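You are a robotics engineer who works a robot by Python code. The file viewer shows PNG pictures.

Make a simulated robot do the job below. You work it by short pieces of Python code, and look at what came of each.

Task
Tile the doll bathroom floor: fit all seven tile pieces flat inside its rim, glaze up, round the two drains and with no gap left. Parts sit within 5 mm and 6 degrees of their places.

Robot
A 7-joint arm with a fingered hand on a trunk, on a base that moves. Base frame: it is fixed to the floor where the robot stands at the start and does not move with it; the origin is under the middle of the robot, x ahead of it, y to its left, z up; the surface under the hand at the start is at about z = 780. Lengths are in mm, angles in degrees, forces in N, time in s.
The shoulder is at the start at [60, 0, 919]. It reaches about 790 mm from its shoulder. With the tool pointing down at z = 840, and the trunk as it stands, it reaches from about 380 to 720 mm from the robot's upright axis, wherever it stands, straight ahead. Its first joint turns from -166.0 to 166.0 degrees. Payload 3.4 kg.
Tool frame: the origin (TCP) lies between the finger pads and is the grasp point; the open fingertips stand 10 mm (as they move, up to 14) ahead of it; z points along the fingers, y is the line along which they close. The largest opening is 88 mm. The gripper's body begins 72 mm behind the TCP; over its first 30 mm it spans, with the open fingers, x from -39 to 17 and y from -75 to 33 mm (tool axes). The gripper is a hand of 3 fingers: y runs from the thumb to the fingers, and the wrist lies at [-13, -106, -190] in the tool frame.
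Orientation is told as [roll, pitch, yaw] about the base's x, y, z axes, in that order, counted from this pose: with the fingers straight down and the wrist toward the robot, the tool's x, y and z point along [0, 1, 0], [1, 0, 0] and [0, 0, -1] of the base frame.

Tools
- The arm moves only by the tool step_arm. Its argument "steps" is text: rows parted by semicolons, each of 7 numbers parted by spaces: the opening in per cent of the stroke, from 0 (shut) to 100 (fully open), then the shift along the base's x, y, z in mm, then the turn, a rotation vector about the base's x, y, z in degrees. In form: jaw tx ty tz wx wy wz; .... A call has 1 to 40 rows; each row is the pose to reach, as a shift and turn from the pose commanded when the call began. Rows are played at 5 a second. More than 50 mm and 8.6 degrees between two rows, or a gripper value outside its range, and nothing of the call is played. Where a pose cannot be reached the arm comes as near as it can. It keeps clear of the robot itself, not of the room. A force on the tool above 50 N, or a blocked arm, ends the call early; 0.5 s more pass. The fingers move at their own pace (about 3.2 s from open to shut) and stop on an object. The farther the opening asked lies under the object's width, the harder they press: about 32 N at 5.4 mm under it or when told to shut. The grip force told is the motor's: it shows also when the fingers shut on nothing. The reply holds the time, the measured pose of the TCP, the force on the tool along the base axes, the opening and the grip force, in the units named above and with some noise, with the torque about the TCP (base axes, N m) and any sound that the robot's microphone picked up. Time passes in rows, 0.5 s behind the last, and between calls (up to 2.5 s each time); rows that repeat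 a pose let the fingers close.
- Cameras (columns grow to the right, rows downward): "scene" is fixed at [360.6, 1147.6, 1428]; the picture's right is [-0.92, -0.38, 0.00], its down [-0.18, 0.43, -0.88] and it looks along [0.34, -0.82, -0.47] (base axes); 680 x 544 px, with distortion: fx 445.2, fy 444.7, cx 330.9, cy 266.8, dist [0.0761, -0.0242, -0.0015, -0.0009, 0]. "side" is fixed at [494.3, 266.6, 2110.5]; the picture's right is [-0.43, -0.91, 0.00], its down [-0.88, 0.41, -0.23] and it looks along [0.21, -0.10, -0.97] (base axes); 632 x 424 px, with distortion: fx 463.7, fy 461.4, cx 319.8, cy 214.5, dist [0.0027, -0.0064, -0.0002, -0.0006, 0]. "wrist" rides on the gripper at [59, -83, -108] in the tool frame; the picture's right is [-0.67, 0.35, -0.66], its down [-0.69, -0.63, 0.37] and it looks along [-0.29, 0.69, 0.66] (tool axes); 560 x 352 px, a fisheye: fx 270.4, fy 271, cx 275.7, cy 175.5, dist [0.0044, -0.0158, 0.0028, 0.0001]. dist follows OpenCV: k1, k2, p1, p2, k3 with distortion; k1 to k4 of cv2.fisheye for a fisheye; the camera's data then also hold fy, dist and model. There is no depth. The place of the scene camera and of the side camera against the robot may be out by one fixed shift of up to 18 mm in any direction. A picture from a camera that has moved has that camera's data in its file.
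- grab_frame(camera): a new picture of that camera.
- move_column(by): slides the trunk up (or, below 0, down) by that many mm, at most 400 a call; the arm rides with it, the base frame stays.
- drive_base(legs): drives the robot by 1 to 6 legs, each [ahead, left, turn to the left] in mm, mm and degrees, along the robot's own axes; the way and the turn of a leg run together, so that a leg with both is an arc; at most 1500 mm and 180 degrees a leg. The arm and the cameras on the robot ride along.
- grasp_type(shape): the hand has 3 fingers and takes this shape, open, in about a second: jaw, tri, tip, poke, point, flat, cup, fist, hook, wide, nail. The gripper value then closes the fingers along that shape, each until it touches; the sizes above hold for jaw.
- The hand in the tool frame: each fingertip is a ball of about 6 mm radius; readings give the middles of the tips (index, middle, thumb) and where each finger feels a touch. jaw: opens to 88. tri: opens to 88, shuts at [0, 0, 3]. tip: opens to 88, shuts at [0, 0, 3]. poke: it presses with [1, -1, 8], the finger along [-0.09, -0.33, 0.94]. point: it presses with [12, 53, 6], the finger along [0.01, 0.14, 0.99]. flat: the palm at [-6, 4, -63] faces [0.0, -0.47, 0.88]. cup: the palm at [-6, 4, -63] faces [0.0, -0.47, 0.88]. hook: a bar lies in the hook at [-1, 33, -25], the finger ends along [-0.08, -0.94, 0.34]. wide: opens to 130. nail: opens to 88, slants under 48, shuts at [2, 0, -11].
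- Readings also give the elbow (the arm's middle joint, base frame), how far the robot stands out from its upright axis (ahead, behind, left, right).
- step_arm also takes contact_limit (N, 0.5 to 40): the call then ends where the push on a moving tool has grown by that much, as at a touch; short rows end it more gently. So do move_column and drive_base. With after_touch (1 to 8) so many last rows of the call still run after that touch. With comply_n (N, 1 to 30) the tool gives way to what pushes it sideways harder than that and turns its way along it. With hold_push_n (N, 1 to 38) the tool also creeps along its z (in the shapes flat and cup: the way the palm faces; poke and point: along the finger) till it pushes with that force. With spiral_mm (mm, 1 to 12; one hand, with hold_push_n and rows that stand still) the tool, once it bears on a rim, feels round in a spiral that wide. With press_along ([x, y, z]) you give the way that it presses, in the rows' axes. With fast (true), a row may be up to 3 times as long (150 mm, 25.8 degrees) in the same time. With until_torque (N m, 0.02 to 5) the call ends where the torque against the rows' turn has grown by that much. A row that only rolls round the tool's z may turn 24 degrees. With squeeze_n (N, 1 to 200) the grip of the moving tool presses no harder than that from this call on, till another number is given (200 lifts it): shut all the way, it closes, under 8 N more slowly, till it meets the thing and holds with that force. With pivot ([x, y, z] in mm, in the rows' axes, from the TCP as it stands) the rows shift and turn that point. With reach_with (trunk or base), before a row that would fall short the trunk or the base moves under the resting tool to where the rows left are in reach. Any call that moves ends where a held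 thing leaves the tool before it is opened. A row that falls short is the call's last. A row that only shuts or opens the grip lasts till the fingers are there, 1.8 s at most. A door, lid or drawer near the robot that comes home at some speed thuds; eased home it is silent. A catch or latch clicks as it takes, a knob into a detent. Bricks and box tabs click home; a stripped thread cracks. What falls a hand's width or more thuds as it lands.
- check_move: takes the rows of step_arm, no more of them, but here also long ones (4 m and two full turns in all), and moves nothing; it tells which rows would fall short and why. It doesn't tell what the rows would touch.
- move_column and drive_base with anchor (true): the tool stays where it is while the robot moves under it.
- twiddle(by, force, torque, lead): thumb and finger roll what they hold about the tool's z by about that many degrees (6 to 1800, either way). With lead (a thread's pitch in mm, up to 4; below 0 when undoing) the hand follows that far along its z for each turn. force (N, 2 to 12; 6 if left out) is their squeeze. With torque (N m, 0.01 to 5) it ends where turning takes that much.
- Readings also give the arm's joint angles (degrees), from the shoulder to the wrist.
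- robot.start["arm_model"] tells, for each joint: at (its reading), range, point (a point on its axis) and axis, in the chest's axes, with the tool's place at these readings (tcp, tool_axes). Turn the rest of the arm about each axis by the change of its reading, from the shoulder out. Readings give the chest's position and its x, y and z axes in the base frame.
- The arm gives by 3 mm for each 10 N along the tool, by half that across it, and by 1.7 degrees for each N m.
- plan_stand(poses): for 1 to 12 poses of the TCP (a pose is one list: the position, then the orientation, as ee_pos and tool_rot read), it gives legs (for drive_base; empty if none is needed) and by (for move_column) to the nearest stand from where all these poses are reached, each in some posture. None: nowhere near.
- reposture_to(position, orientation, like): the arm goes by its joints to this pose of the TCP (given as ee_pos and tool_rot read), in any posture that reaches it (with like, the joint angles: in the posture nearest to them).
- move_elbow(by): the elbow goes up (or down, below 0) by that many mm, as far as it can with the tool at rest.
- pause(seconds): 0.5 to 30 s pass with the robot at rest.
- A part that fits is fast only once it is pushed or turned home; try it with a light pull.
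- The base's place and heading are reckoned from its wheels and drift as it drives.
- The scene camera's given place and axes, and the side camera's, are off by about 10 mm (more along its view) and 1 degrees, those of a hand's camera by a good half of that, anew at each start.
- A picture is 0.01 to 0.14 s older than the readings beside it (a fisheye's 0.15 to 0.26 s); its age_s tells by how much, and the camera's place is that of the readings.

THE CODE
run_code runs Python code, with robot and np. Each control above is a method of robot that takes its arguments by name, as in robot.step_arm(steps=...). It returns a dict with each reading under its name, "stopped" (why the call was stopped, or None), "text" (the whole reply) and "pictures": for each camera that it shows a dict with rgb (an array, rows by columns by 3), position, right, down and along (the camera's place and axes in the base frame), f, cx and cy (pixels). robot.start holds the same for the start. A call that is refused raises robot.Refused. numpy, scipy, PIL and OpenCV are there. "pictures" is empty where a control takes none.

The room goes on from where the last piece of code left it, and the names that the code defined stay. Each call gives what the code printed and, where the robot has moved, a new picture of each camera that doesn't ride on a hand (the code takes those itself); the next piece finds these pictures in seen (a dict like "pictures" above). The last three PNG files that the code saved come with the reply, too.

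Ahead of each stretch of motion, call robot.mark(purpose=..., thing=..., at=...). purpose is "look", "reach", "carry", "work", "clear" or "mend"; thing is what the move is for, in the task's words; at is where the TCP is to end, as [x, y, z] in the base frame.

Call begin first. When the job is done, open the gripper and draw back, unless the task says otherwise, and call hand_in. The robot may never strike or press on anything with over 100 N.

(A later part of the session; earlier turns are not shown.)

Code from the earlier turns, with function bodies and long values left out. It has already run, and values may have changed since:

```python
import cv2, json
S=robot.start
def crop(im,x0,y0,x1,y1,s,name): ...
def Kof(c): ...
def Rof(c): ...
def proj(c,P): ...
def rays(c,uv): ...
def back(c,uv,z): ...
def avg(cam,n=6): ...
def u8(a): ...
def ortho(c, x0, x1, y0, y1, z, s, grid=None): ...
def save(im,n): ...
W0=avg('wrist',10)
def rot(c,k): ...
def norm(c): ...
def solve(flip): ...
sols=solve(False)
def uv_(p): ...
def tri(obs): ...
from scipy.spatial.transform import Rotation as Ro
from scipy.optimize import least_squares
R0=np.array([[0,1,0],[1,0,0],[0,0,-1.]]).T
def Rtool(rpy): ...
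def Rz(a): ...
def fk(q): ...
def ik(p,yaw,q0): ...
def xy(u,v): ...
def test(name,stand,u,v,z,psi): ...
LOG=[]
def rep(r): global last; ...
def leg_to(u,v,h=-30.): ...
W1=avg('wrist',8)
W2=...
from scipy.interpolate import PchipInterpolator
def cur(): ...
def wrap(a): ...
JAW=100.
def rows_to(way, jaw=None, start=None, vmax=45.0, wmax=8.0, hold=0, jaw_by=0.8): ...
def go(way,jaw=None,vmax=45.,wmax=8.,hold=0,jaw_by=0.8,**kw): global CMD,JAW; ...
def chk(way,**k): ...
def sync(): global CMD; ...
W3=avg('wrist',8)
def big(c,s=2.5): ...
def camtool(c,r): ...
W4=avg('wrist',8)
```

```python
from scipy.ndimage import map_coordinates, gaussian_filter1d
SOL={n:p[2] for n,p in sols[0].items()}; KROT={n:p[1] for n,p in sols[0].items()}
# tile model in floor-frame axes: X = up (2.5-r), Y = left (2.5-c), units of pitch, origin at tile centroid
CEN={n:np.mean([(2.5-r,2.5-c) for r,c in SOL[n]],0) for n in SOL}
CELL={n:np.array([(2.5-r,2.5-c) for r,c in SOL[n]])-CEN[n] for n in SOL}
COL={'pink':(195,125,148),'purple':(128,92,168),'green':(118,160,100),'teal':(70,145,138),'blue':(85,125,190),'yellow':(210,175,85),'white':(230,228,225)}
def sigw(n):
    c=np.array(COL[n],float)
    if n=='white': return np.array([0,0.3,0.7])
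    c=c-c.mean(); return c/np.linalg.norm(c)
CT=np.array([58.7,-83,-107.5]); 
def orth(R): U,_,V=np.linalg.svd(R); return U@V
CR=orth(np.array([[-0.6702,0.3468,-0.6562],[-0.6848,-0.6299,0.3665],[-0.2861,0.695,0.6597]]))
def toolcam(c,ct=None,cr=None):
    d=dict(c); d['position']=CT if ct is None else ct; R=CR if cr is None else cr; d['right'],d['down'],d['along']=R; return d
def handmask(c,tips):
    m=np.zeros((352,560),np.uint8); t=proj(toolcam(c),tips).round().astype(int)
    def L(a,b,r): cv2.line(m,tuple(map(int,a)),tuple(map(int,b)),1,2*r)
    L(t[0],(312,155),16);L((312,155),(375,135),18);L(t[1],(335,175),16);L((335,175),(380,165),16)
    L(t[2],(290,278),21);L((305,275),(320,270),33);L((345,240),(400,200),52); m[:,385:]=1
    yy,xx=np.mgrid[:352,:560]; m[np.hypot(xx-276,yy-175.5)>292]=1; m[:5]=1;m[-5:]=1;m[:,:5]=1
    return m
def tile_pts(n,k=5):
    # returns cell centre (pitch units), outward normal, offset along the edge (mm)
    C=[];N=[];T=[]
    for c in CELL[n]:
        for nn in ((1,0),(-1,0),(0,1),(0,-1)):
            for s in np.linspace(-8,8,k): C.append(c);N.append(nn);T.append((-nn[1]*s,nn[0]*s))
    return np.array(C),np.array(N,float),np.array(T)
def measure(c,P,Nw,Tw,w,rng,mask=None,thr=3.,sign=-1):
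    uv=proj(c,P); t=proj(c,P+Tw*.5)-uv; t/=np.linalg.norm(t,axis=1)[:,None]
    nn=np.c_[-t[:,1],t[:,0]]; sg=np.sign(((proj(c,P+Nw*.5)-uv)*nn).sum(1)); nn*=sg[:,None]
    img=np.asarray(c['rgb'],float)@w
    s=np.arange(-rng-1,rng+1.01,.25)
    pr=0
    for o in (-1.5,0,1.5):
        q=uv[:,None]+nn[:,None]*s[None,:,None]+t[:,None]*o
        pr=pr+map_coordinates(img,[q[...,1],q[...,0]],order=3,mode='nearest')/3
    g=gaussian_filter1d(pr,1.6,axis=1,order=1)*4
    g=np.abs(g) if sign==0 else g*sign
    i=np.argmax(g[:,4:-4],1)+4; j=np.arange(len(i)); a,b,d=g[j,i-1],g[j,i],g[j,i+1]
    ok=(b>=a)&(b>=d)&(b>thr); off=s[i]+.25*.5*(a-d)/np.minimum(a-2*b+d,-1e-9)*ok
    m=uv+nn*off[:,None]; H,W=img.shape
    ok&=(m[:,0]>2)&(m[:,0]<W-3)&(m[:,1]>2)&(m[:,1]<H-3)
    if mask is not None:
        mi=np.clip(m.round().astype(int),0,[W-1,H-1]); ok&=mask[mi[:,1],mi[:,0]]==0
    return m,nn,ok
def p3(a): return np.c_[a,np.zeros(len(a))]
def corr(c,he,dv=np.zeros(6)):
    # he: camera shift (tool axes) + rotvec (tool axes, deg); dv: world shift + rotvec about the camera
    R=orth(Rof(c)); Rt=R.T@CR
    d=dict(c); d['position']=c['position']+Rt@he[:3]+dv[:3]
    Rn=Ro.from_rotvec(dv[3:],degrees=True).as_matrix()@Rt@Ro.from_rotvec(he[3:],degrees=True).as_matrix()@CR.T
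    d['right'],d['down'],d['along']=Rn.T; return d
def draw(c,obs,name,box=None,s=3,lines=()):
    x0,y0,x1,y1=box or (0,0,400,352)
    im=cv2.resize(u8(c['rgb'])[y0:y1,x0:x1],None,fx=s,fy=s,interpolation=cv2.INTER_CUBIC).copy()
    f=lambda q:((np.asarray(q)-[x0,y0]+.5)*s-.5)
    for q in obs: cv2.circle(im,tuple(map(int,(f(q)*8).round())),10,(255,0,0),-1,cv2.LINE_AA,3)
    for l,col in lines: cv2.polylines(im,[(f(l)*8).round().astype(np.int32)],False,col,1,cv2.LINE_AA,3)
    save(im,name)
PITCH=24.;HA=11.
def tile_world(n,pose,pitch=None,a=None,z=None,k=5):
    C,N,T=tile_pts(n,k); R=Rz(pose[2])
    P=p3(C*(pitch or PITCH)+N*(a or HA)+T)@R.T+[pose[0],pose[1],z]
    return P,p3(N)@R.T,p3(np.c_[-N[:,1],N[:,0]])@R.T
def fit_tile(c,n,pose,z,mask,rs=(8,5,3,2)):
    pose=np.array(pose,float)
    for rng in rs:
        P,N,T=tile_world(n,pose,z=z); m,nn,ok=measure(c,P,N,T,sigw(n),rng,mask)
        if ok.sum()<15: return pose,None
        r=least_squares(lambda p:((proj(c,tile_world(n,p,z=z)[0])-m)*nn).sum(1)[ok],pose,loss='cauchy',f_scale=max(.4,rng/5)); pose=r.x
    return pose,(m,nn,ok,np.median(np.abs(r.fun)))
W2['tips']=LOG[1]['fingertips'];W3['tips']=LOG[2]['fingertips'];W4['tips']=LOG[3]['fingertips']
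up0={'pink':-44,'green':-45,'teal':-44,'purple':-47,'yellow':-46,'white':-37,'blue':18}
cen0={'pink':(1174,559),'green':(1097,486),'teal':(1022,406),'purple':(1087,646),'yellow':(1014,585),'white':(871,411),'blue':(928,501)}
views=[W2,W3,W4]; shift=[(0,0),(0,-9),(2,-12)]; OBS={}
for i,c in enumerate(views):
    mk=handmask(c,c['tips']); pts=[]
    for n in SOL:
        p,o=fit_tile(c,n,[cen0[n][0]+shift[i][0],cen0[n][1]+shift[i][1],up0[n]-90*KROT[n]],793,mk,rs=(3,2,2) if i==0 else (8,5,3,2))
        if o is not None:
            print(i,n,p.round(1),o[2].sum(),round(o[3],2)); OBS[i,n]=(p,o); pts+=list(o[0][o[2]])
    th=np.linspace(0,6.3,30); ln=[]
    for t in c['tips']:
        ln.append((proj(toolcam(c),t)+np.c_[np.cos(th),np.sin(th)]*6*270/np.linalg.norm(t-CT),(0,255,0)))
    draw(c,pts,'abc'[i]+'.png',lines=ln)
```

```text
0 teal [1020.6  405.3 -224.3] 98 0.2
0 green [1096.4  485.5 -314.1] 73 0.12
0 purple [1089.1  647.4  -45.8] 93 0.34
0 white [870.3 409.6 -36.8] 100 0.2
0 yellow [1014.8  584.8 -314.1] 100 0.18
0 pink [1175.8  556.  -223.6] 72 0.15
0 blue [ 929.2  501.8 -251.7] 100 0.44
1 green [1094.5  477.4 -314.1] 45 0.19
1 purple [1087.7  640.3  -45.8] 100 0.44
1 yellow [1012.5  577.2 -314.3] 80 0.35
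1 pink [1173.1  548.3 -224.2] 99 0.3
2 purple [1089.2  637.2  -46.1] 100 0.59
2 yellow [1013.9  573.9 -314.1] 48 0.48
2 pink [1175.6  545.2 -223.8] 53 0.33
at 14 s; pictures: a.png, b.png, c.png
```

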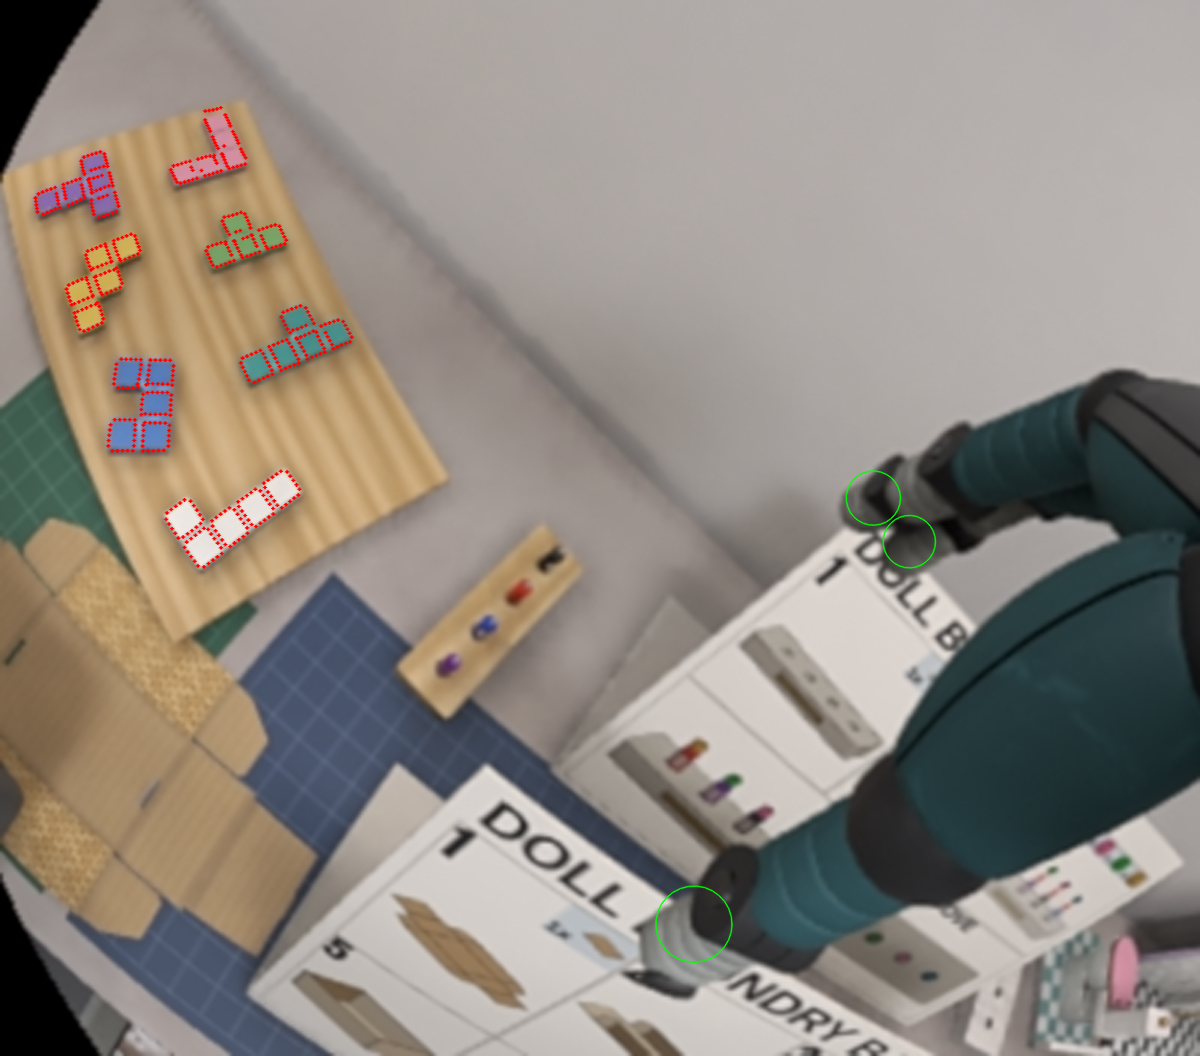

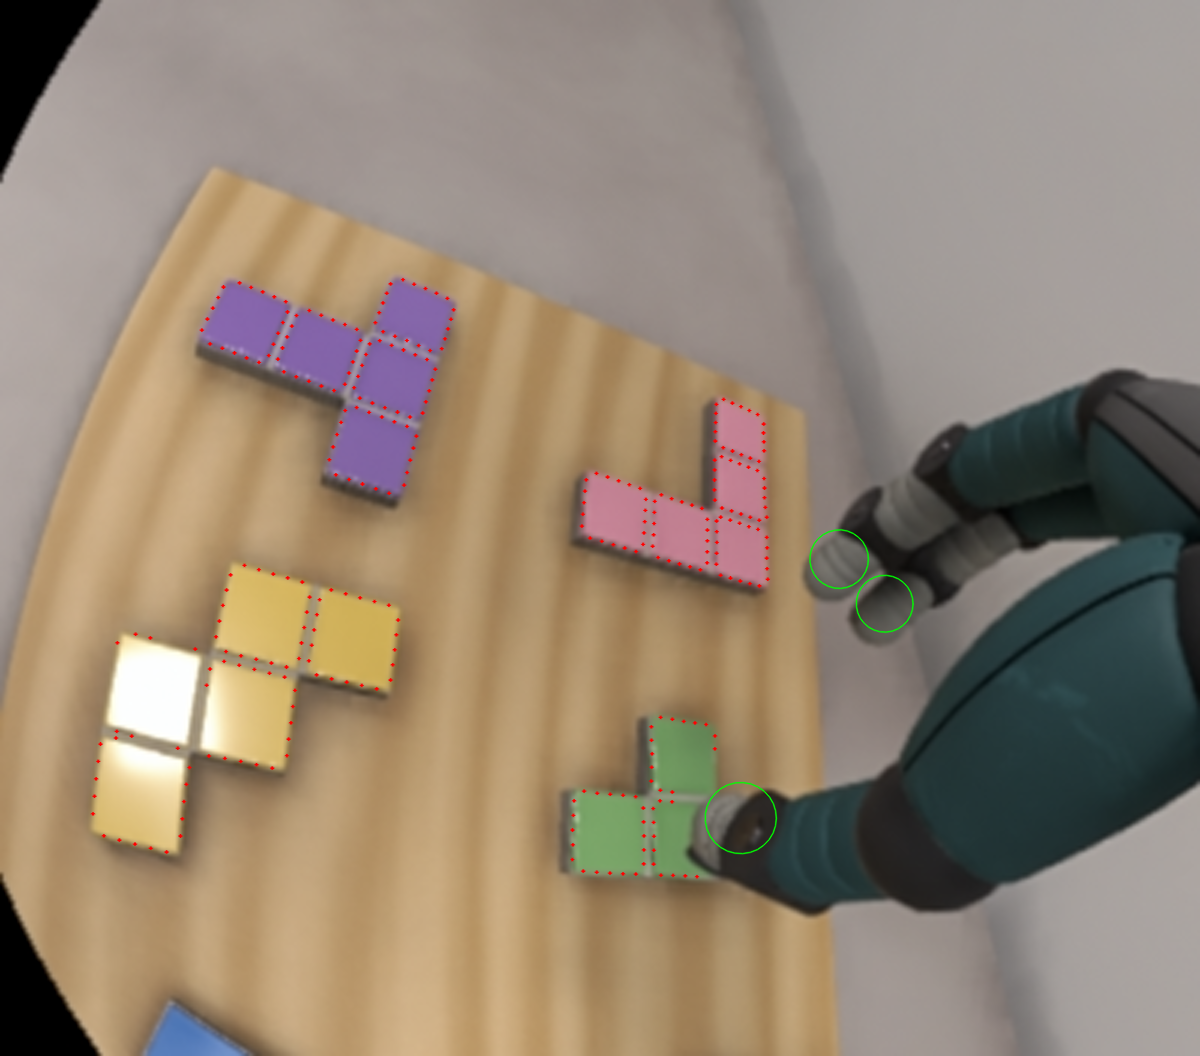

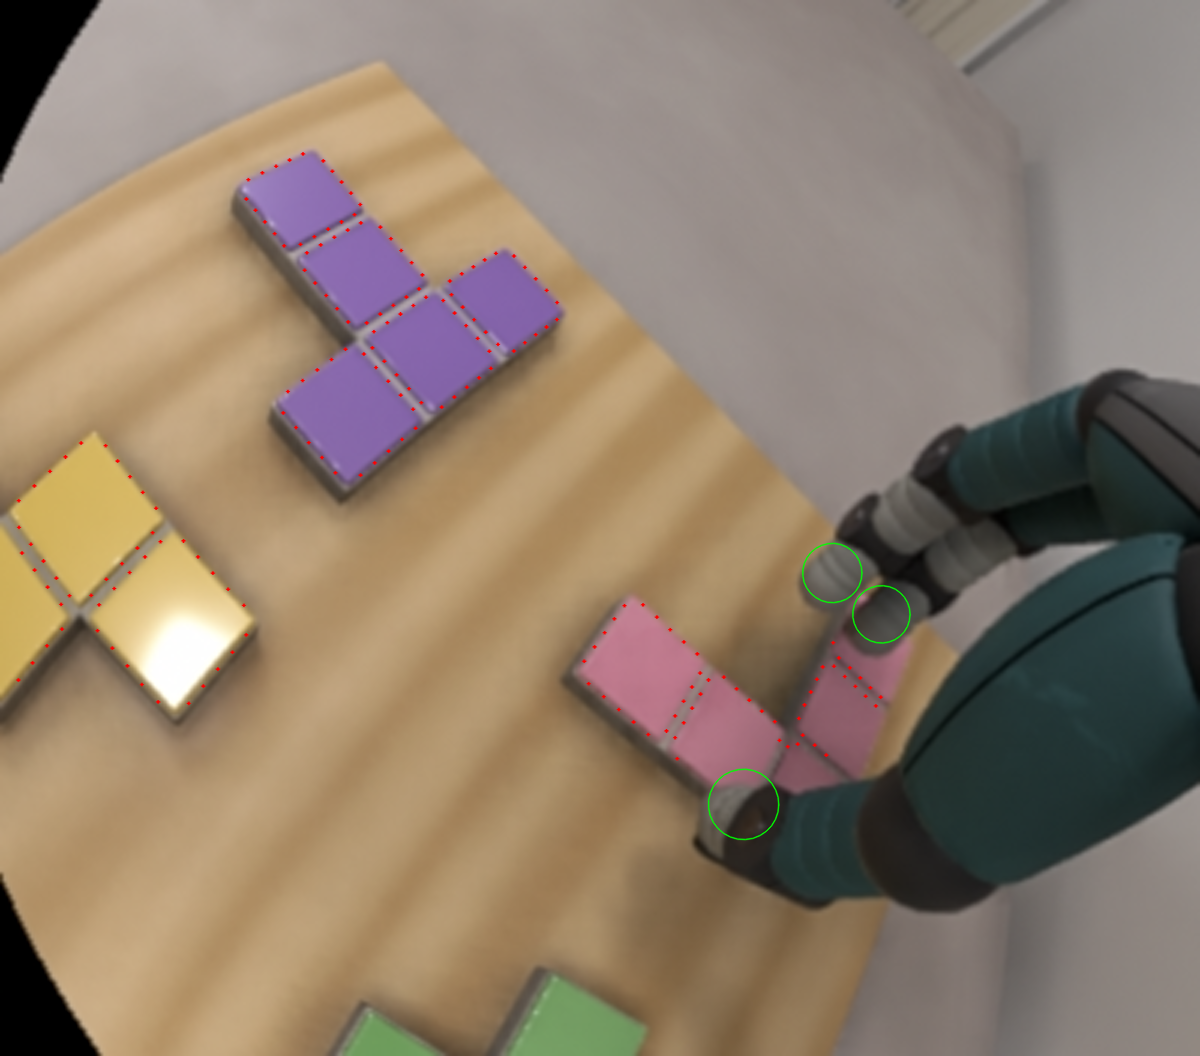

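```python
names=list(SOL)
tipobs=[(W3['tips'][0],(831/3-.33,570/3-.33)),(W3['tips'][1],(879/3-.33,616/3-.33)),(W4['tips'][0],(829/3-.33,582/3-.33)),(W4['tips'][1],(873/3-.33,627/3-.33)),(W4['tips'][2],(732/3-.33,819/3-.33)),(W3['tips'][2],(725/3-.33,831/3-.33)),(W2['tips'][2],(678/3-.33,944/3-.33)),(W2['tips'][0],(868/3-.33,505/3-.33))]
def hecam(c,he): return toolcam(c,CT+he[:3],(Ro.from_rotvec(he[3:],degrees=True).as_matrix()@CR.T).T)
def ba(usetips):
    x0=np.r_[np.zeros(6),np.zeros(18),24,11,793,np.zeros(7),np.concatenate([OBS[0,n][0] for n in names])]
    def f(x):
        he=x[:6];dv=x[6:24].reshape(3,6);pitch,a,z=x[24:27];b=x[27:34];ps=x[34:].reshape(7,3);r=[]
        cs=[corr(views[i],he,dv[i]) for i in range(3)]
        for (i,n),(p,(m,nn,ok,_)) in OBS.items():
            j=names.index(n); e=(((proj(cs[i],tile_world(n,ps[j],pitch,a,z)[0])-m)*nn).sum(1)+b[j])[ok]/.4
            r.append(np.sign(e)*np.sqrt(np.log1p(e*e)))
        r+= [he/[3,3,3,.5,.5,.5],(dv/[.6,.6,.6,.1,.1,.1]).ravel(),b/.5]
        if usetips: r.append(((proj(hecam(W4,he),[t for t,_ in tipobs])-[q for _,q in tipobs])/2.).ravel())
        return np.concatenate(r)
    r=least_squares(f,x0); sd=np.sqrt(np.diag(np.linalg.inv(r.jac.T@r.jac))); x=r.x
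    print('cost',r.cost,len(r.fun));print('he',x[:6].round(2),sd[:6].round(2));print(x[6:24].reshape(3,6).round(2));print(x[24:34].round(2),sd[24:27].round(2))
    print({n:p.round(1).tolist() for n,p in zip(names,x[34:].reshape(7,3))}); return x
xa=ba(False); xb=ba(True)
```

```text
cost 307.6483160860175 1192
he [ 0.58  3.87  0.08 -0.46 -0.52 -0.13] [1.41 1.46 3.   0.1  0.09 0.26]
[[-0.    0.08  0.09  0.02 -0.06 -0.05]
 [ 0.26 -0.39 -0.04 -0.03  0.01  0.04]
 [-0.26  0.31 -0.05 -0.03 -0.02  0.02]]
[ 2.4440e+01  1.1280e+01  7.9513e+02 -1.5000e-01 -4.1000e-01 -3.4000e-01
 -2.5000e-01 -3.6000e-01 -2.9000e-01 -1.1000e-01] [0.08 0.06 3.09]
{'teal': [1025.4, 398.2, -223.9], 'green': [1100.4, 477.6, -313.8], 'purple': [1092.2, 639.4, -45.6], 'white': [875.2, 402.0, -36.6], 'yellow': [1017.6, 576.3, -313.8], 'pink': [1179.0, 548.5, -223.5], 'blue': [933.5, 494.0, -251.3]}
cost 309.35766503084517 1208
he [ 0.07  3.2   1.8  -0.46 -0.52 -0.06] [0.77 0.7  1.11 0.09 0.09 0.17]
[[ 0.02  0.03  0.12  0.01 -0.07 -0.06]
 [ 0.41 -0.4  -0.05 -0.03 -0.    0.03]
 [-0.42  0.37 -0.07 -0.03 -0.01  0.02]]
[ 2.445e+01  1.129e+01  7.933e+02 -1.600e-01 -4.200e-01 -3.500e-01
 -2.500e-01 -3.700e-01 -2.900e-01 -1.200e-01] [0.07 0.05 1.45]
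{'teal': [1024.8, 397.4, -224.0], 'green': [1100.0, 476.7, -313.8], 'purple': [1092.0, 638.7, -45.7], 'white': [874.7, 401.5, -36.6], 'yellow': [1017.3, 575.7, -313.9], 'pink': [1178.8, 547.6, -223.6], 'blue': [933.1, 493.4, -251.4]}
at 14 s; pictures: none, as the robot has not moved
```

```python
HE=xb[:6].copy(); PITCH=xb[24]; HA=xb[25]; ZT=xb[26]; TP={n:p for n,p in zip(names,xb[34:].reshape(7,3))}
cs=[corr(views[i],HE,xb[6:24].reshape(3,6)[i]) for i in range(3)]
def outer(n,k=5):
    C,N,T=tile_pts(n,k); return np.array([not any(np.abs(CELL[n]-(c+m)).sum(1)<1e-6) for c,m in zip(C,N)])
rows=[]
for i,n in [(1,'purple'),(1,'pink'),(1,'green'),(1,'yellow'),(2,'purple'),(2,'pink'),(2,'yellow'),(2,'green')]:
    c=cs[i]; P,N,T=tile_world(n,TP[n],a=11.7,z=ZT-6); tn=((c['position']-P)*N).sum(1)/(c['position'][2]-P[:,2])
    m,nn,ok=measure(c,P,N,T,np.array([.7,0,-.7]),2.5,handmask(c,c['tips']),thr=2,sign=1)
    ok&=outer(n)&(tn>.15); off=((back(c,m,ZT)-tile_world(n,TP[n],a=1e-9,z=ZT)[0])*N).sum(1)
    for j in range(0,len(ok),5):
        s=slice(j,j+5)
        if ok[s].sum()>2: rows.append((np.median(tn[s][ok[s]]),np.median(off[s][ok[s]]))); print(i,n,np.round(rows[-1],2))
print(np.polyfit(*np.array(rows).T,1))
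# frame model
def frame_pts(pose,G):
    Hi,Ho,zr,zd,ad=G['Hi'],G['Ho'],G['zr'],G['zd'],G['ad']; P=[];N=[];K=[]
    for nn in ((1,0),(-1,0),(0,1),(0,-1)):
        nn=np.array(nn,float); t=np.array([-nn[1],nn[0]])
        for s in np.linspace(-68,68,19): P.append(np.r_[nn*Hi+t*s,zr]);N.append(-nn);K.append(0)
        for s in np.linspace(-84,84,19): P.append(np.r_[nn*Ho+t*s,zr]);N.append(nn);K.append(1)
        for r,c in ((0,1),(3,4)):
            for s in np.linspace(-7,7,5): P.append(np.r_[np.array([2.5-r,2.5-c])*G['p']+nn*ad+t*s,zd]);N.append(nn);K.append(2)
    R=Rz(pose[2]); N=np.array(N)
    return np.array(P)@R.T+[pose[0],pose[1],0],p3(N)@R.T,p3(np.c_[-N[:,1],N[:,0]])@R.T,np.array(K)
def frame_meas(c,pose,G,rng,mask):
    P,N,T,K=frame_pts(pose,G)
    m,nn,ok=measure(c,P,N,T,np.array([.8,-.25,-.55]),rng,mask,thr=2)
    m2,_,ok2=measure(c,P,N,T,np.array([.2,.3,.5]),rng,mask,thr=8)
    m[K==2]=m2[K==2]; ok[K==2]=ok2[K==2]; return m,nn,ok
G=dict(Hi=74,Ho=91,zr=789,zd=793,ad=11.3,p=PITCH); FP=np.array([366.,-270,-30.])
W0['tips']=W1['tips']=S['fingertips']
for i,w in enumerate((W0,W1)):
    c=corr(w,HE); x=np.r_[FP,74,91,789,793,11.3]
    gg=lambda x:dict(Hi=x[3],Ho=x[4],zr=x[5],zd=x[6],ad=x[7],p=PITCH)
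    for rng in (6,4,2,2):
        m,nn,ok=frame_meas(c,x[:3],gg(x),rng,handmask(c,c['tips']))
        r=least_squares(lambda x:((proj(c,frame_pts(x[:3],gg(x))[0])-m)*nn).sum(1)[ok],x,loss='cauchy',f_scale=max(.4,rng/5)); x=r.x
    print(x.round(2),ok.sum(),np.median(np.abs(r.fun))); draw(c,m[ok],'ab'[i]+'.png',box=(80,160,260,335),s=6)
```

```text
1 purple [ 0.49 15.25]
1 purple [ 0.61 16.41]
1 purple [ 0.61 16.5 ]
1 pink [ 0.67 16.76]
1 pink [ 0.67 16.89]
1 pink [ 0.51 15.59]
1 pink [ 0.51 15.45]
1 pink [ 0.43 14.77]
1 pink [ 0.51 15.23]
1 green [ 0.44 14.69]
1 green [ 0.56 15.86]
1 yellow [ 0.23 13.98]
2 purple [ 0.19 11.19]
2 purple [ 0.19 11.21]
2 purple [ 0.44 14.89]
2 purple [ 0.6  16.29]
2 purple [ 0.6  16.27]
2 pink [ 0.54 15.56]
2 pink [ 0.54 15.87]
2 pink [ 0.2  13.02]
2 pink [ 0.47 15.19]
2 yellow [ 0.3  14.45]
2 green [ 0.38 14.52]
[ 9.53678996 10.61160882]
[ 367.61 -271.02  -30.21   73.6    90.34  792.24  796.6    11.81] 192 0.09757043607386576
[ 368.08 -273.07  -30.18   73.79   90.33  790.32  795.13   11.83] 192 0.08621622611084159
at 14 s; pictures: a.png, b.png
```

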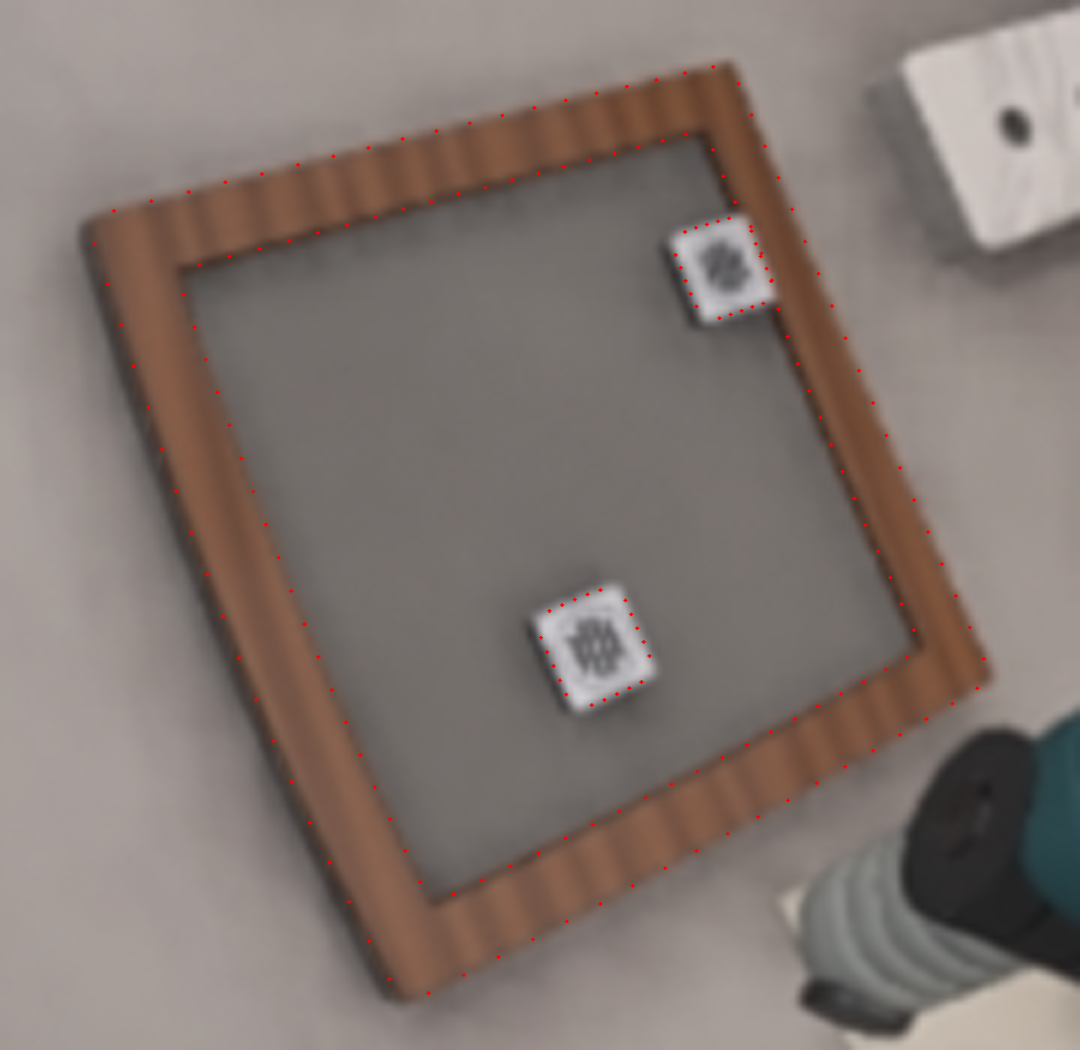

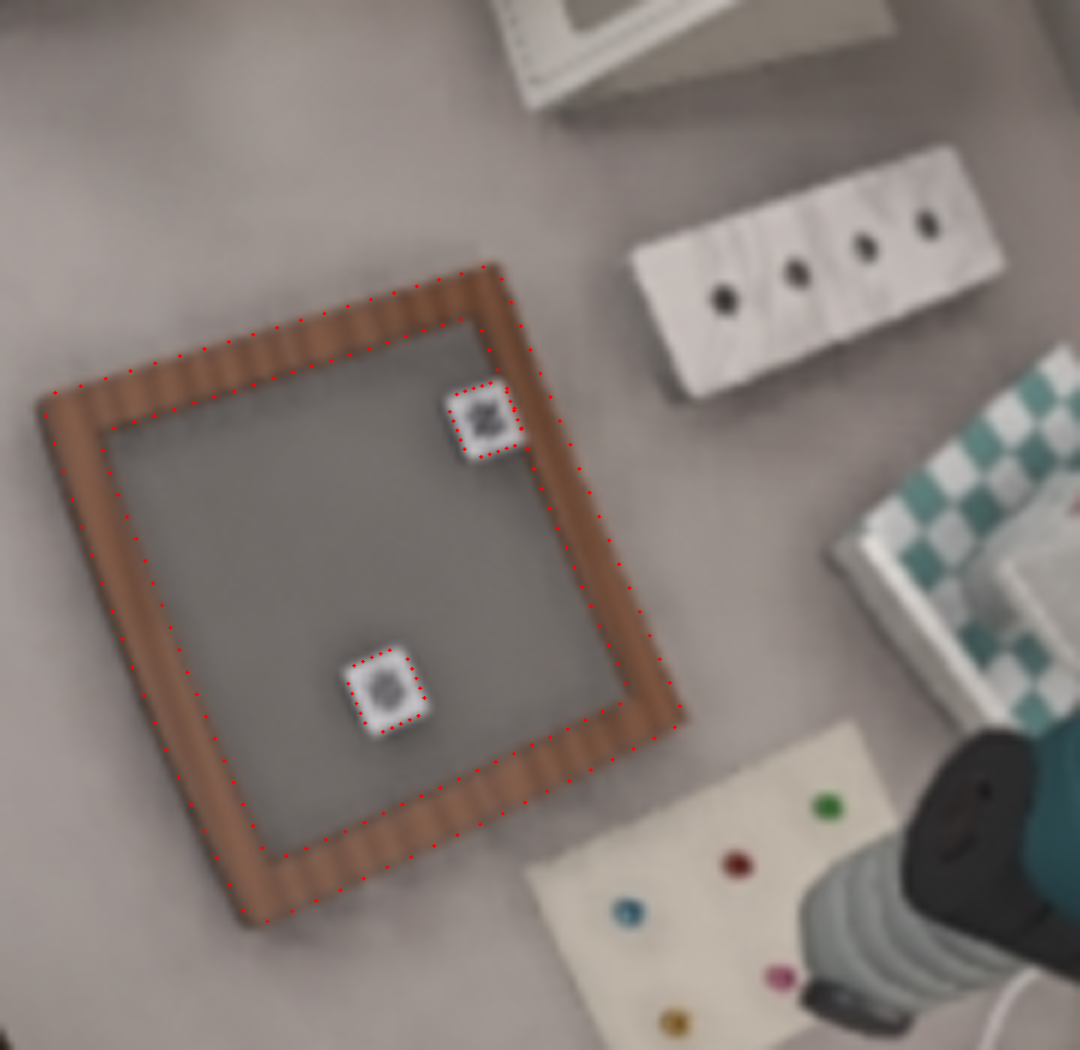

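```python
def tcp_of(c):
    # c: corrected camera -> tool position and axes
    Rt=orth(Rof(c)).T@(Ro.from_rotvec(HE[3:],degrees=True).as_matrix()@CR.T).T
    return c['position']-Rt@(CT+HE[:3]),Rt
def rpy(Rt): return Ro.from_matrix(Rt@R0.T).as_euler('xyz',degrees=True)
def grip_pose(n,pose,rc,psi):
    g=(np.array([2.5-rc[0],2.5-rc[1]])-CEN[n])*PITCH
    return np.r_[Rz(pose[2])[:2,:2]@g+pose[:2],pose[2]+psi]
p,Rt=tcp_of(cs[2]); g=grip_pose('pink',TP['pink'],(3.72,3),-90); print(p,rpy(Rt),g)
d=np.r_[g[:2]-p[:2],0,wrap(g[2]-rpy(Rt)[2])]; print(d)
a=CMD+d; a[2]=CMD[2]+(808-p[2]); b=a.copy(); b[2]-=8
go([a,b],jaw=42,vmax=15)
b[2]-=8
go([b],vmax=1.2,contact_limit=2.0)
print(last['text'])
W5=avg('wrist',8); W5['tips']=last['fingertips']; crop(u8(W5['rgb']),170,110,350,290,6,'a.png')
print(tcp_of(corr(W5,HE))[0])
```

```text
[1155.20583875  546.98408775  827.22569743] [ 0.27829816  0.22210725 45.95366369] [1156.62560653  548.4310247  -313.5523513 ]
[1.41976778 1.44693695 0.         0.49398501]
{'stopped': None, 'clock': 15.1, 'ee_pos': [1153.6, 548.0, 801.4], 'tool_rot': [0.2, 0.2, 46.4], 'contact_force': [-0.7, -0.2, -0.1], 'grip_width': 36.9, 'grip_force': 0.0, 'joint angles': [-11.5, 67.7, 0.0, 64.6, 52.3, 43.6, -102.9], 'robot x, y, heading': [558.5, 656.4, -30.0], 'chest position': [560.5, 654.7, 1107.8]}
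cmd [1153.42  549.45  800.77   46.49]
{'stopped': "stopped in row 8: the force on the tool changed by as much as was asked; the commanded pose now lies on the row's line, as far along as the tool got", 'clock': 17.2, 'ee_pos': [1155.8, 550.1, 796.8], 'tool_rot': [0.2, 0.2, 46.4], 'contact_force': [1.3, -0.6, 2.8], 'grip_width': 35.7, 'grip_force': 0.1, 'joint angles': [-11.5, 68.7, 0.1, 63.7, 52.2, 43.4, -102.8], 'robot x, y, heading': [558.5, 656.4, -30.0], 'chest position': [560.2, 654.7, 1107.8]}
cmd [1155.8  550.1  796.8   46.4]
clock: 17.2
ee_pos: [1155.8, 550.1, 796.8]
tool_rot: [0.2, 0.2, 46.4]
contact_force: [1.3, -0.6, 2.8]
torque: [-0.02, -0.01, -0.03]
grip_width: 35.7
grip_force: 0.1
shape: jaw
fingertips: [[4.5, 23.9, 2.3], [-8.4, 23.8, 4.8], [-0.3, -24.8, 3.1]]
touch: [-, [-6.9, 24.2, 10.1], [2.9, -29.7, 9.9]]
joint angles: [-11.5, 68.7, 0.1, 63.7, 52.2, 43.4, -102.8]
elbow: [854.1, 541.2, 1171.2]
joints allow a turn about the tool's z of: [150.0, -20.0]
trunk travel left (down, up): [-582.0, 8.0]
robot x, y, heading: [558.5, 656.4, -30.0]
stands out: [614.0, 279.0, 270.0, 280.0]
chest position: [560.2, 654.7, 1107.8]
chest axes: [[0.8652, -0.5015, 0.0001], [0.5015, 0.8652, -0.0007], [0.0003, 0.0007, 1.0]]
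stopped in row 8: the force on the tool changed by as much as was asked; the commanded pose now lies on the row's line, as far along as the tool got
[1156.40422024  548.69649945  797.57523804]
at 17 s; pictures: scene, side, a.png
```

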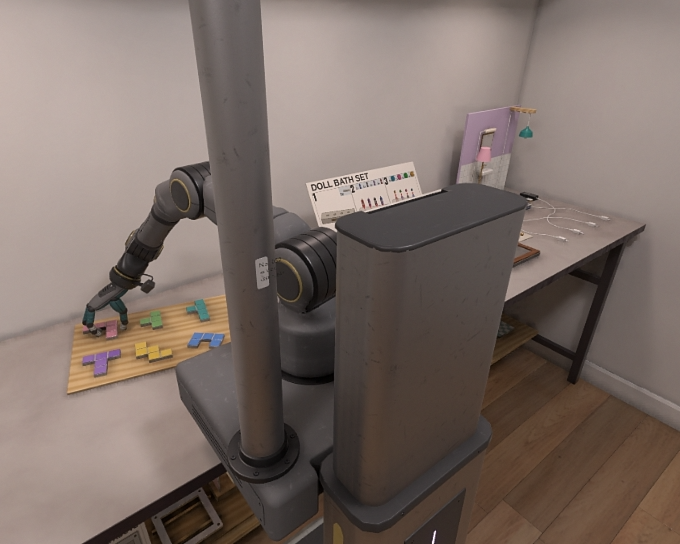

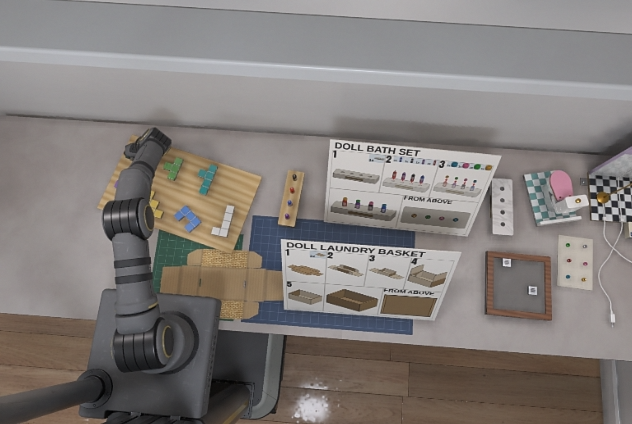

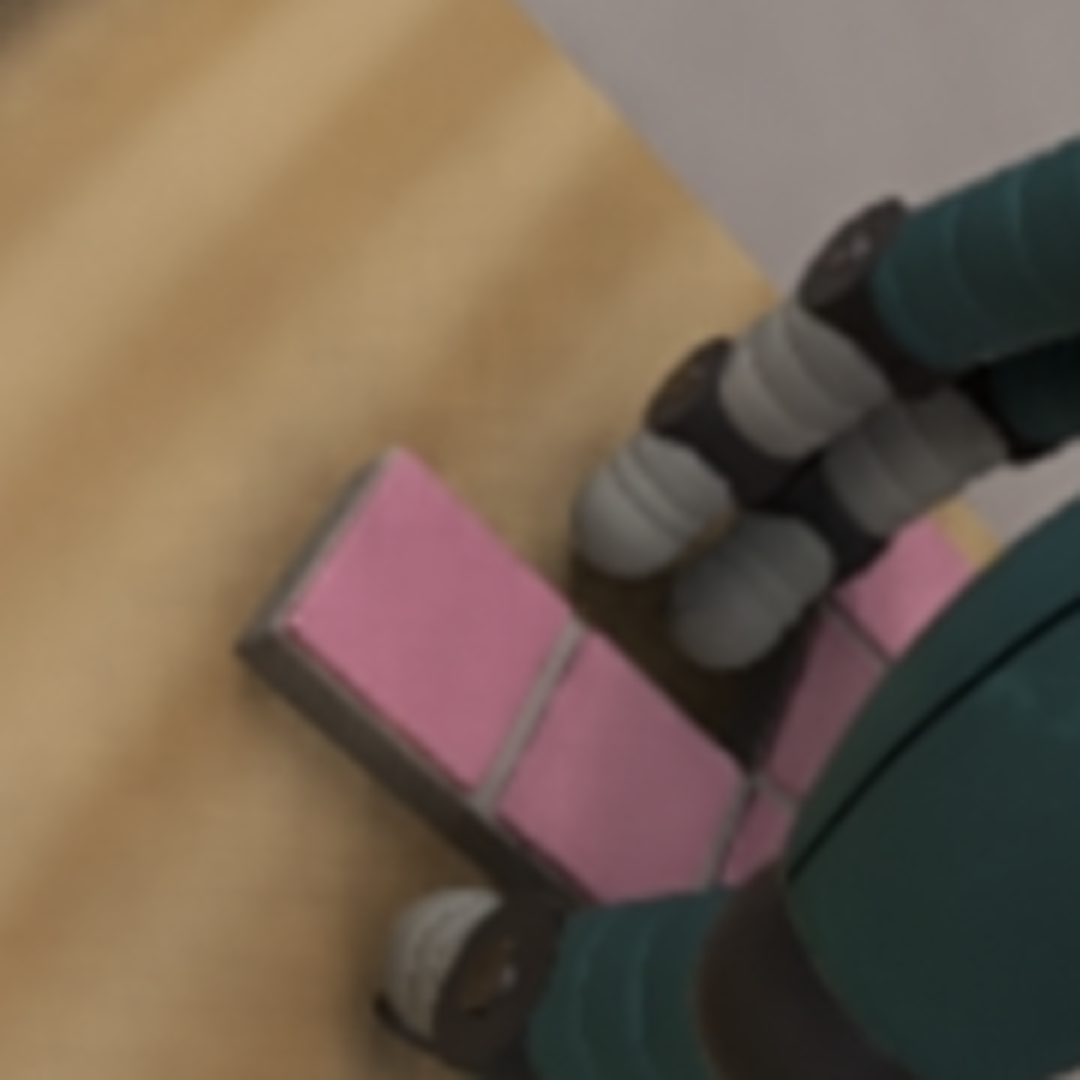

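```python
BIAS=-.3
def tile6(n,x,k=7):
    P,N,T=tile_world(n,[0,0,0],z=0,k=k); R=Ro.from_rotvec([x[4],x[5],0],degrees=True).as_matrix()@Rz(x[3])
    return P@R.T+x[:3],N@R.T,T@R.T
def fit6(c,n,x0,mask,sig,rs=(6,4,2,2),prior=None):
    x=np.array(x0,float); x0=x.copy() if prior is None else np.array(prior,float)
    for rng in rs:
        P,N,T=tile6(n,x); m,nn,ok=measure(c,P,N,T,sigw(n),rng,mask); fs=max(.4,rng/5)
        def f(x):
            e=(((proj(c,tile6(n,x)[0])-m)*nn).sum(1)+BIAS)[ok]/fs
            return np.r_[np.sign(e)*np.sqrt(np.log1p(e*e)),(x-x0)/sig]
        r=least_squares(f,x); x=r.x
    e=(((proj(c,tile6(n,x)[0])-m)*nn).sum(1)+BIAS)[ok]
    return x,m[ok],np.median(np.abs(e)),np.sqrt(np.diag(np.linalg.inv(r.jac.T@r.jac)))
def handcam(c):
    # camera in the 'hand frame': origin TCP, axes = base axes at tool_rot 0 (X = tool y, Y = tool x, Z up)
    t=hecam(c,HE); d=dict(c); d['position']=R0@t['position']; d['right'],d['down'],d['along']=(R0@Rof(t).T).T; return d
def snap(n=6):
    w=avg('wrist',n); w['tips']=last['fingertips']; w['mask']=handmask(w,w['tips']); w['ee']=last['ee_pos']; w['rot']=last['tool_rot']; w['cmd']=CMD.copy(); return w
def nominal_inhand(n,rc,psi,z=-2.):
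    g=(np.array([2.5-rc[0],2.5-rc[1]])-CEN[n])*PITCH
    return np.r_[-Rz(-psi)[:2,:2]@g,z,-psi,0,0]
W5['mask']=handmask(W5,W5['tips'])
x0=nominal_inhand('pink',(3.72,3),-90); print(x0)
for sg in ([9,9,9,9,.3,.3],[9,9,9,9,9,9]):
    x,m,e,sd=fit6(handcam(W5),'pink',x0,W5['mask'],sg); print(x.round(2),len(m),e,sd.round(2))
c=corr(W5,HE)
for n in ('pink','purple','yellow'):
    x,m,e,sd=fit6(c,n,[*TP[n][:2],794,TP[n][2],0,0],W5['mask'],[9,9,9,9,.1,.1]); print(n,x.round(2),len(m),e,sd.round(2))
def close(n=8,sq=8,**k):
    global JAW
    r=rep(robot.step_arm(steps='; '.join(['0 0 0 0 0 0 0']*n),squeeze_n=sq,**k)); JAW=0.; print(r['fingertips'],r.get('touch')); return r
close(2,8)
W6=snap()
x,m,e,sd=fit6(handcam(W6),'pink',x0,W6['mask'],[9]*6); print(x.round(2),len(m),e,sd.round(2)); draw(W6,m,'a.png',box=(170,110,350,290),s=6)
```

```text
[ 14.67120805 -16.62736912  -2.          90.           0.
   0.        ]
[ 13.54 -17.08  -2.16  90.21   0.11  -0.28] 44 0.09594672166805109 [0.33 0.21 0.36 0.29 0.26 0.26]
[ 13.71 -17.19  -2.3   90.23   0.32  -1.17] 44 0.056973516466713475 [0.37 0.3  0.37 0.36 0.54 0.53]
pink [ 1.17822e+03  5.46710e+02  7.95240e+02 -2.23480e+02  3.00000e-02
 -1.00000e-02] 44 0.1071632478153125 [0.31 0.18 0.36 0.26 0.1  0.1 ]
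purple [ 1.09114e+03  6.37990e+02  7.95210e+02 -4.57100e+01  4.00000e-02
 -9.00000e-02] 140 0.10454104175611117 [0.06 0.14 0.15 0.08 0.09 0.08]
yellow [ 1.01622e+03  5.74610e+02  7.95410e+02 -3.13830e+02  0.00000e+00
  1.00000e-02] 46 0.06430004110002331 [0.05 0.15 0.25 0.17 0.1  0.1 ]
{'stopped': None, 'clock': 18.8, 'ee_pos': [1156.8, 548.7, 795.3], 'tool_rot': [0.2, 0.2, 46.4], 'contact_force': [-0.5, -0.5, 1.5], 'grip_width': 17.8, 'grip_force': 8.2, 'joint angles': [-11.4, 68.7, 0.1, 63.7, 52.2, 43.5, -102.8], 'robot x, y, heading': [558.5, 656.4, -30.0], 'chest position': [560.3, 654.6, 1107.8]}
[[6.5, 13.8, 4.1], [-9.1, 13.9, 3.1], [0.1, -16.7, 3.5]] [[6.0, 10.9, 5.0], [-9.3, 10.1, 2.6], [-0.3, -13.7, 2.9]]
[ 14.37 -16.8   -2.32  90.54   0.2   -1.7 ] 26 0.043761436971956946 [0.89 0.44 0.47 0.65 0.95 1.13]
at 19 s; pictures: scene, side, a.png
```

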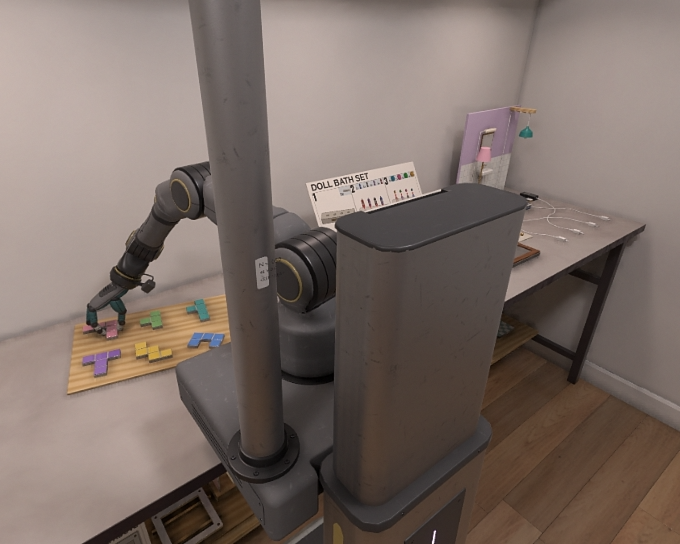

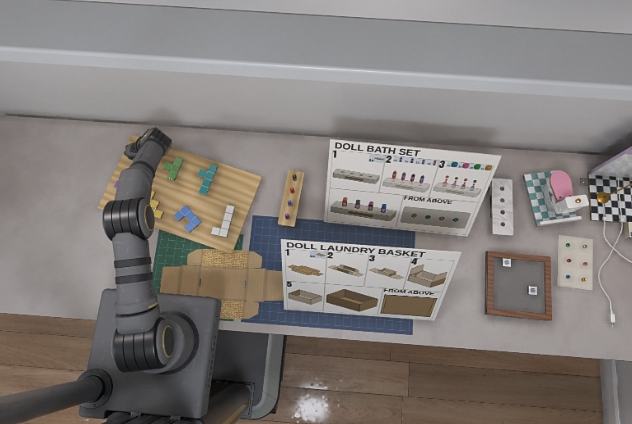

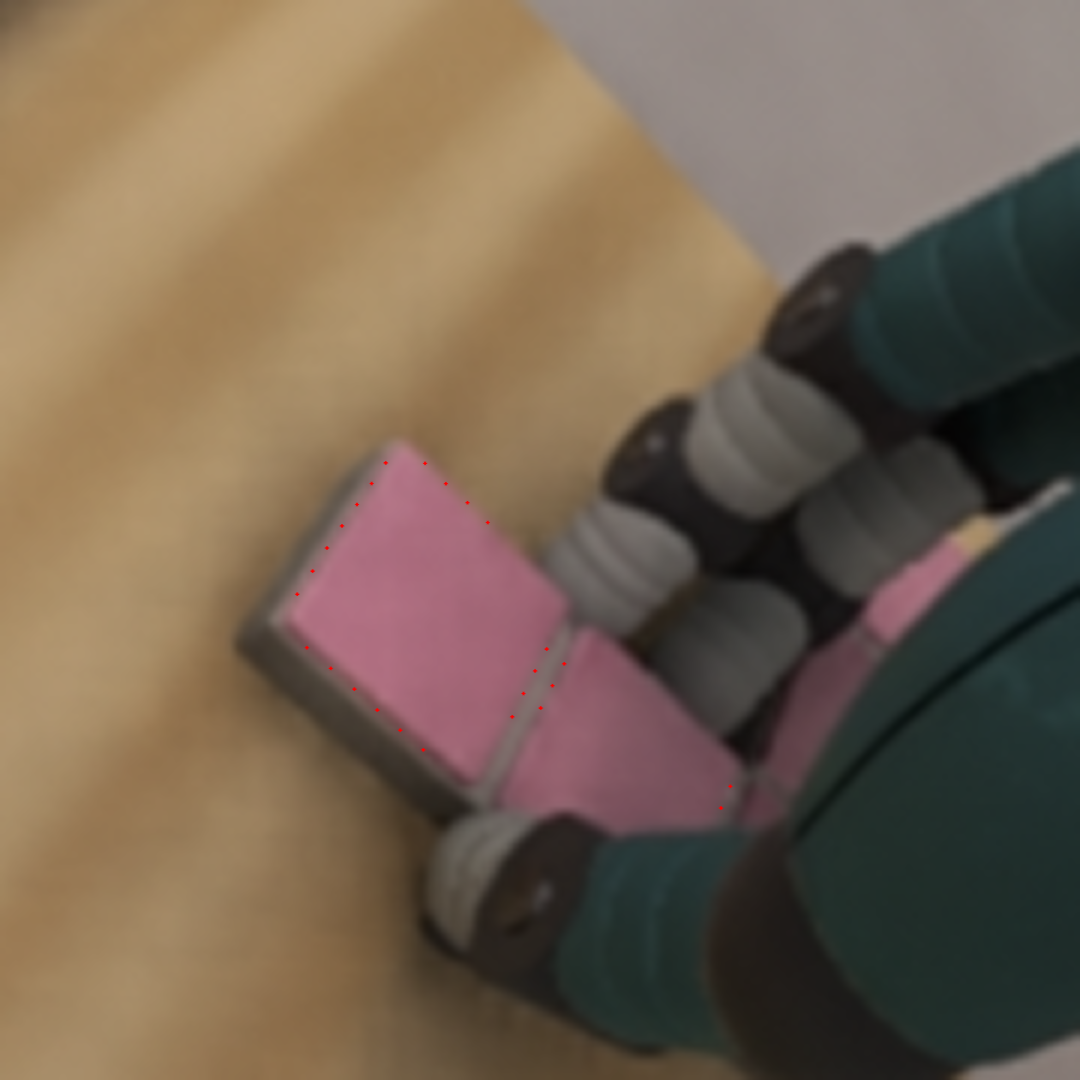

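```python
def handmask(c,tips):
    m=np.zeros((352,560),np.uint8); t=proj(hecam(c,HE),tips).round().astype(int)
    def L(a,b,r): cv2.line(m,tuple(map(int,a)),tuple(map(int,b)),1,2*r)
    L(t[0],(312,158),13);L((314,157),(375,135),17);L(t[1],(335,178),13);L((335,178),(380,165),15)
    L(t[2],(265,t[2][1]+4),16);L((265,t[2][1]+4),(295,272),22);L((315,273),(320,270),30);L((350,240),(400,205),50); m[:,385:]=1
    yy,xx=np.mgrid[:352,:560]; m[np.hypot(xx-276,yy-175.5)>292]=1; m[:5]=1;m[-5:]=1;m[:,:5]=1
    return m
W6['mask']=handmask(W6,W6['tips'])
xg,m,e,sd=fit6(handcam(W6),'pink',[14.3,-17,-2.2,90.3,0.1,-.2],W6['mask'],[9,9,.2,9,.2,.2]); print(xg.round(2),len(m),e,sd.round(2))
robot.mark(purpose='carry',thing='pink tile piece',at=[336,-268,799])
go([CMD+[0,0,30,0]],vmax=8)
W7=snap(); print(last['fingertips'],last.get('touch'))
for w in (W6,W7):
    x,m,e,sd=fit6(handcam(w),'pink',xg,w['mask'],[9]*6); print(x.round(2),len(m),e,sd.round(2))
draw(W7,m,'a.png',box=(170,110,350,290),s=6)
```

```text
[ 13.76 -16.71  -2.25  90.15   0.21  -0.26] 37 0.12758727788858354 [0.21 0.13 0.17 0.27 0.18 0.19]
{'stopped': None, 'clock': 20.4, 'ee_pos': [1154.3, 549.7, 826.5], 'tool_rot': [0.2, 0.2, 46.4], 'contact_force': [-0.8, 0.7, 0.3], 'grip_width': 17.4, 'grip_force': 8.4, 'joint angles': [-11.7, 63.6, -0.2, 67.0, 51.1, 44.6, -100.9], 'robot x, y, heading': [558.5, 656.4, -30.0], 'chest position': [560.5, 654.7, 1107.8]}
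cmd [1155.8  550.1  826.8   46.4]
[[6.5, 13.8, 4.1], [-8.7, 14.6, 3.9], [-0.6, -16.5, 2.3]] [[6.4, 9.7, 4.8], [-9.3, 10.1, 2.6], [0.7, -13.3, 2.7]]
[ 13.73 -16.58  -2.18  90.38   0.83  -0.89] 37 0.09308657000596016 [0.38 0.28 0.38 0.31 0.45 0.55]
[ 13.81 -16.47  -3.21  90.47   2.77   0.44] 38 0.07018348219656279 [0.41 0.29 0.4  0.3  0.41 0.51]
at 20 s; pictures: scene, side, a.png
```

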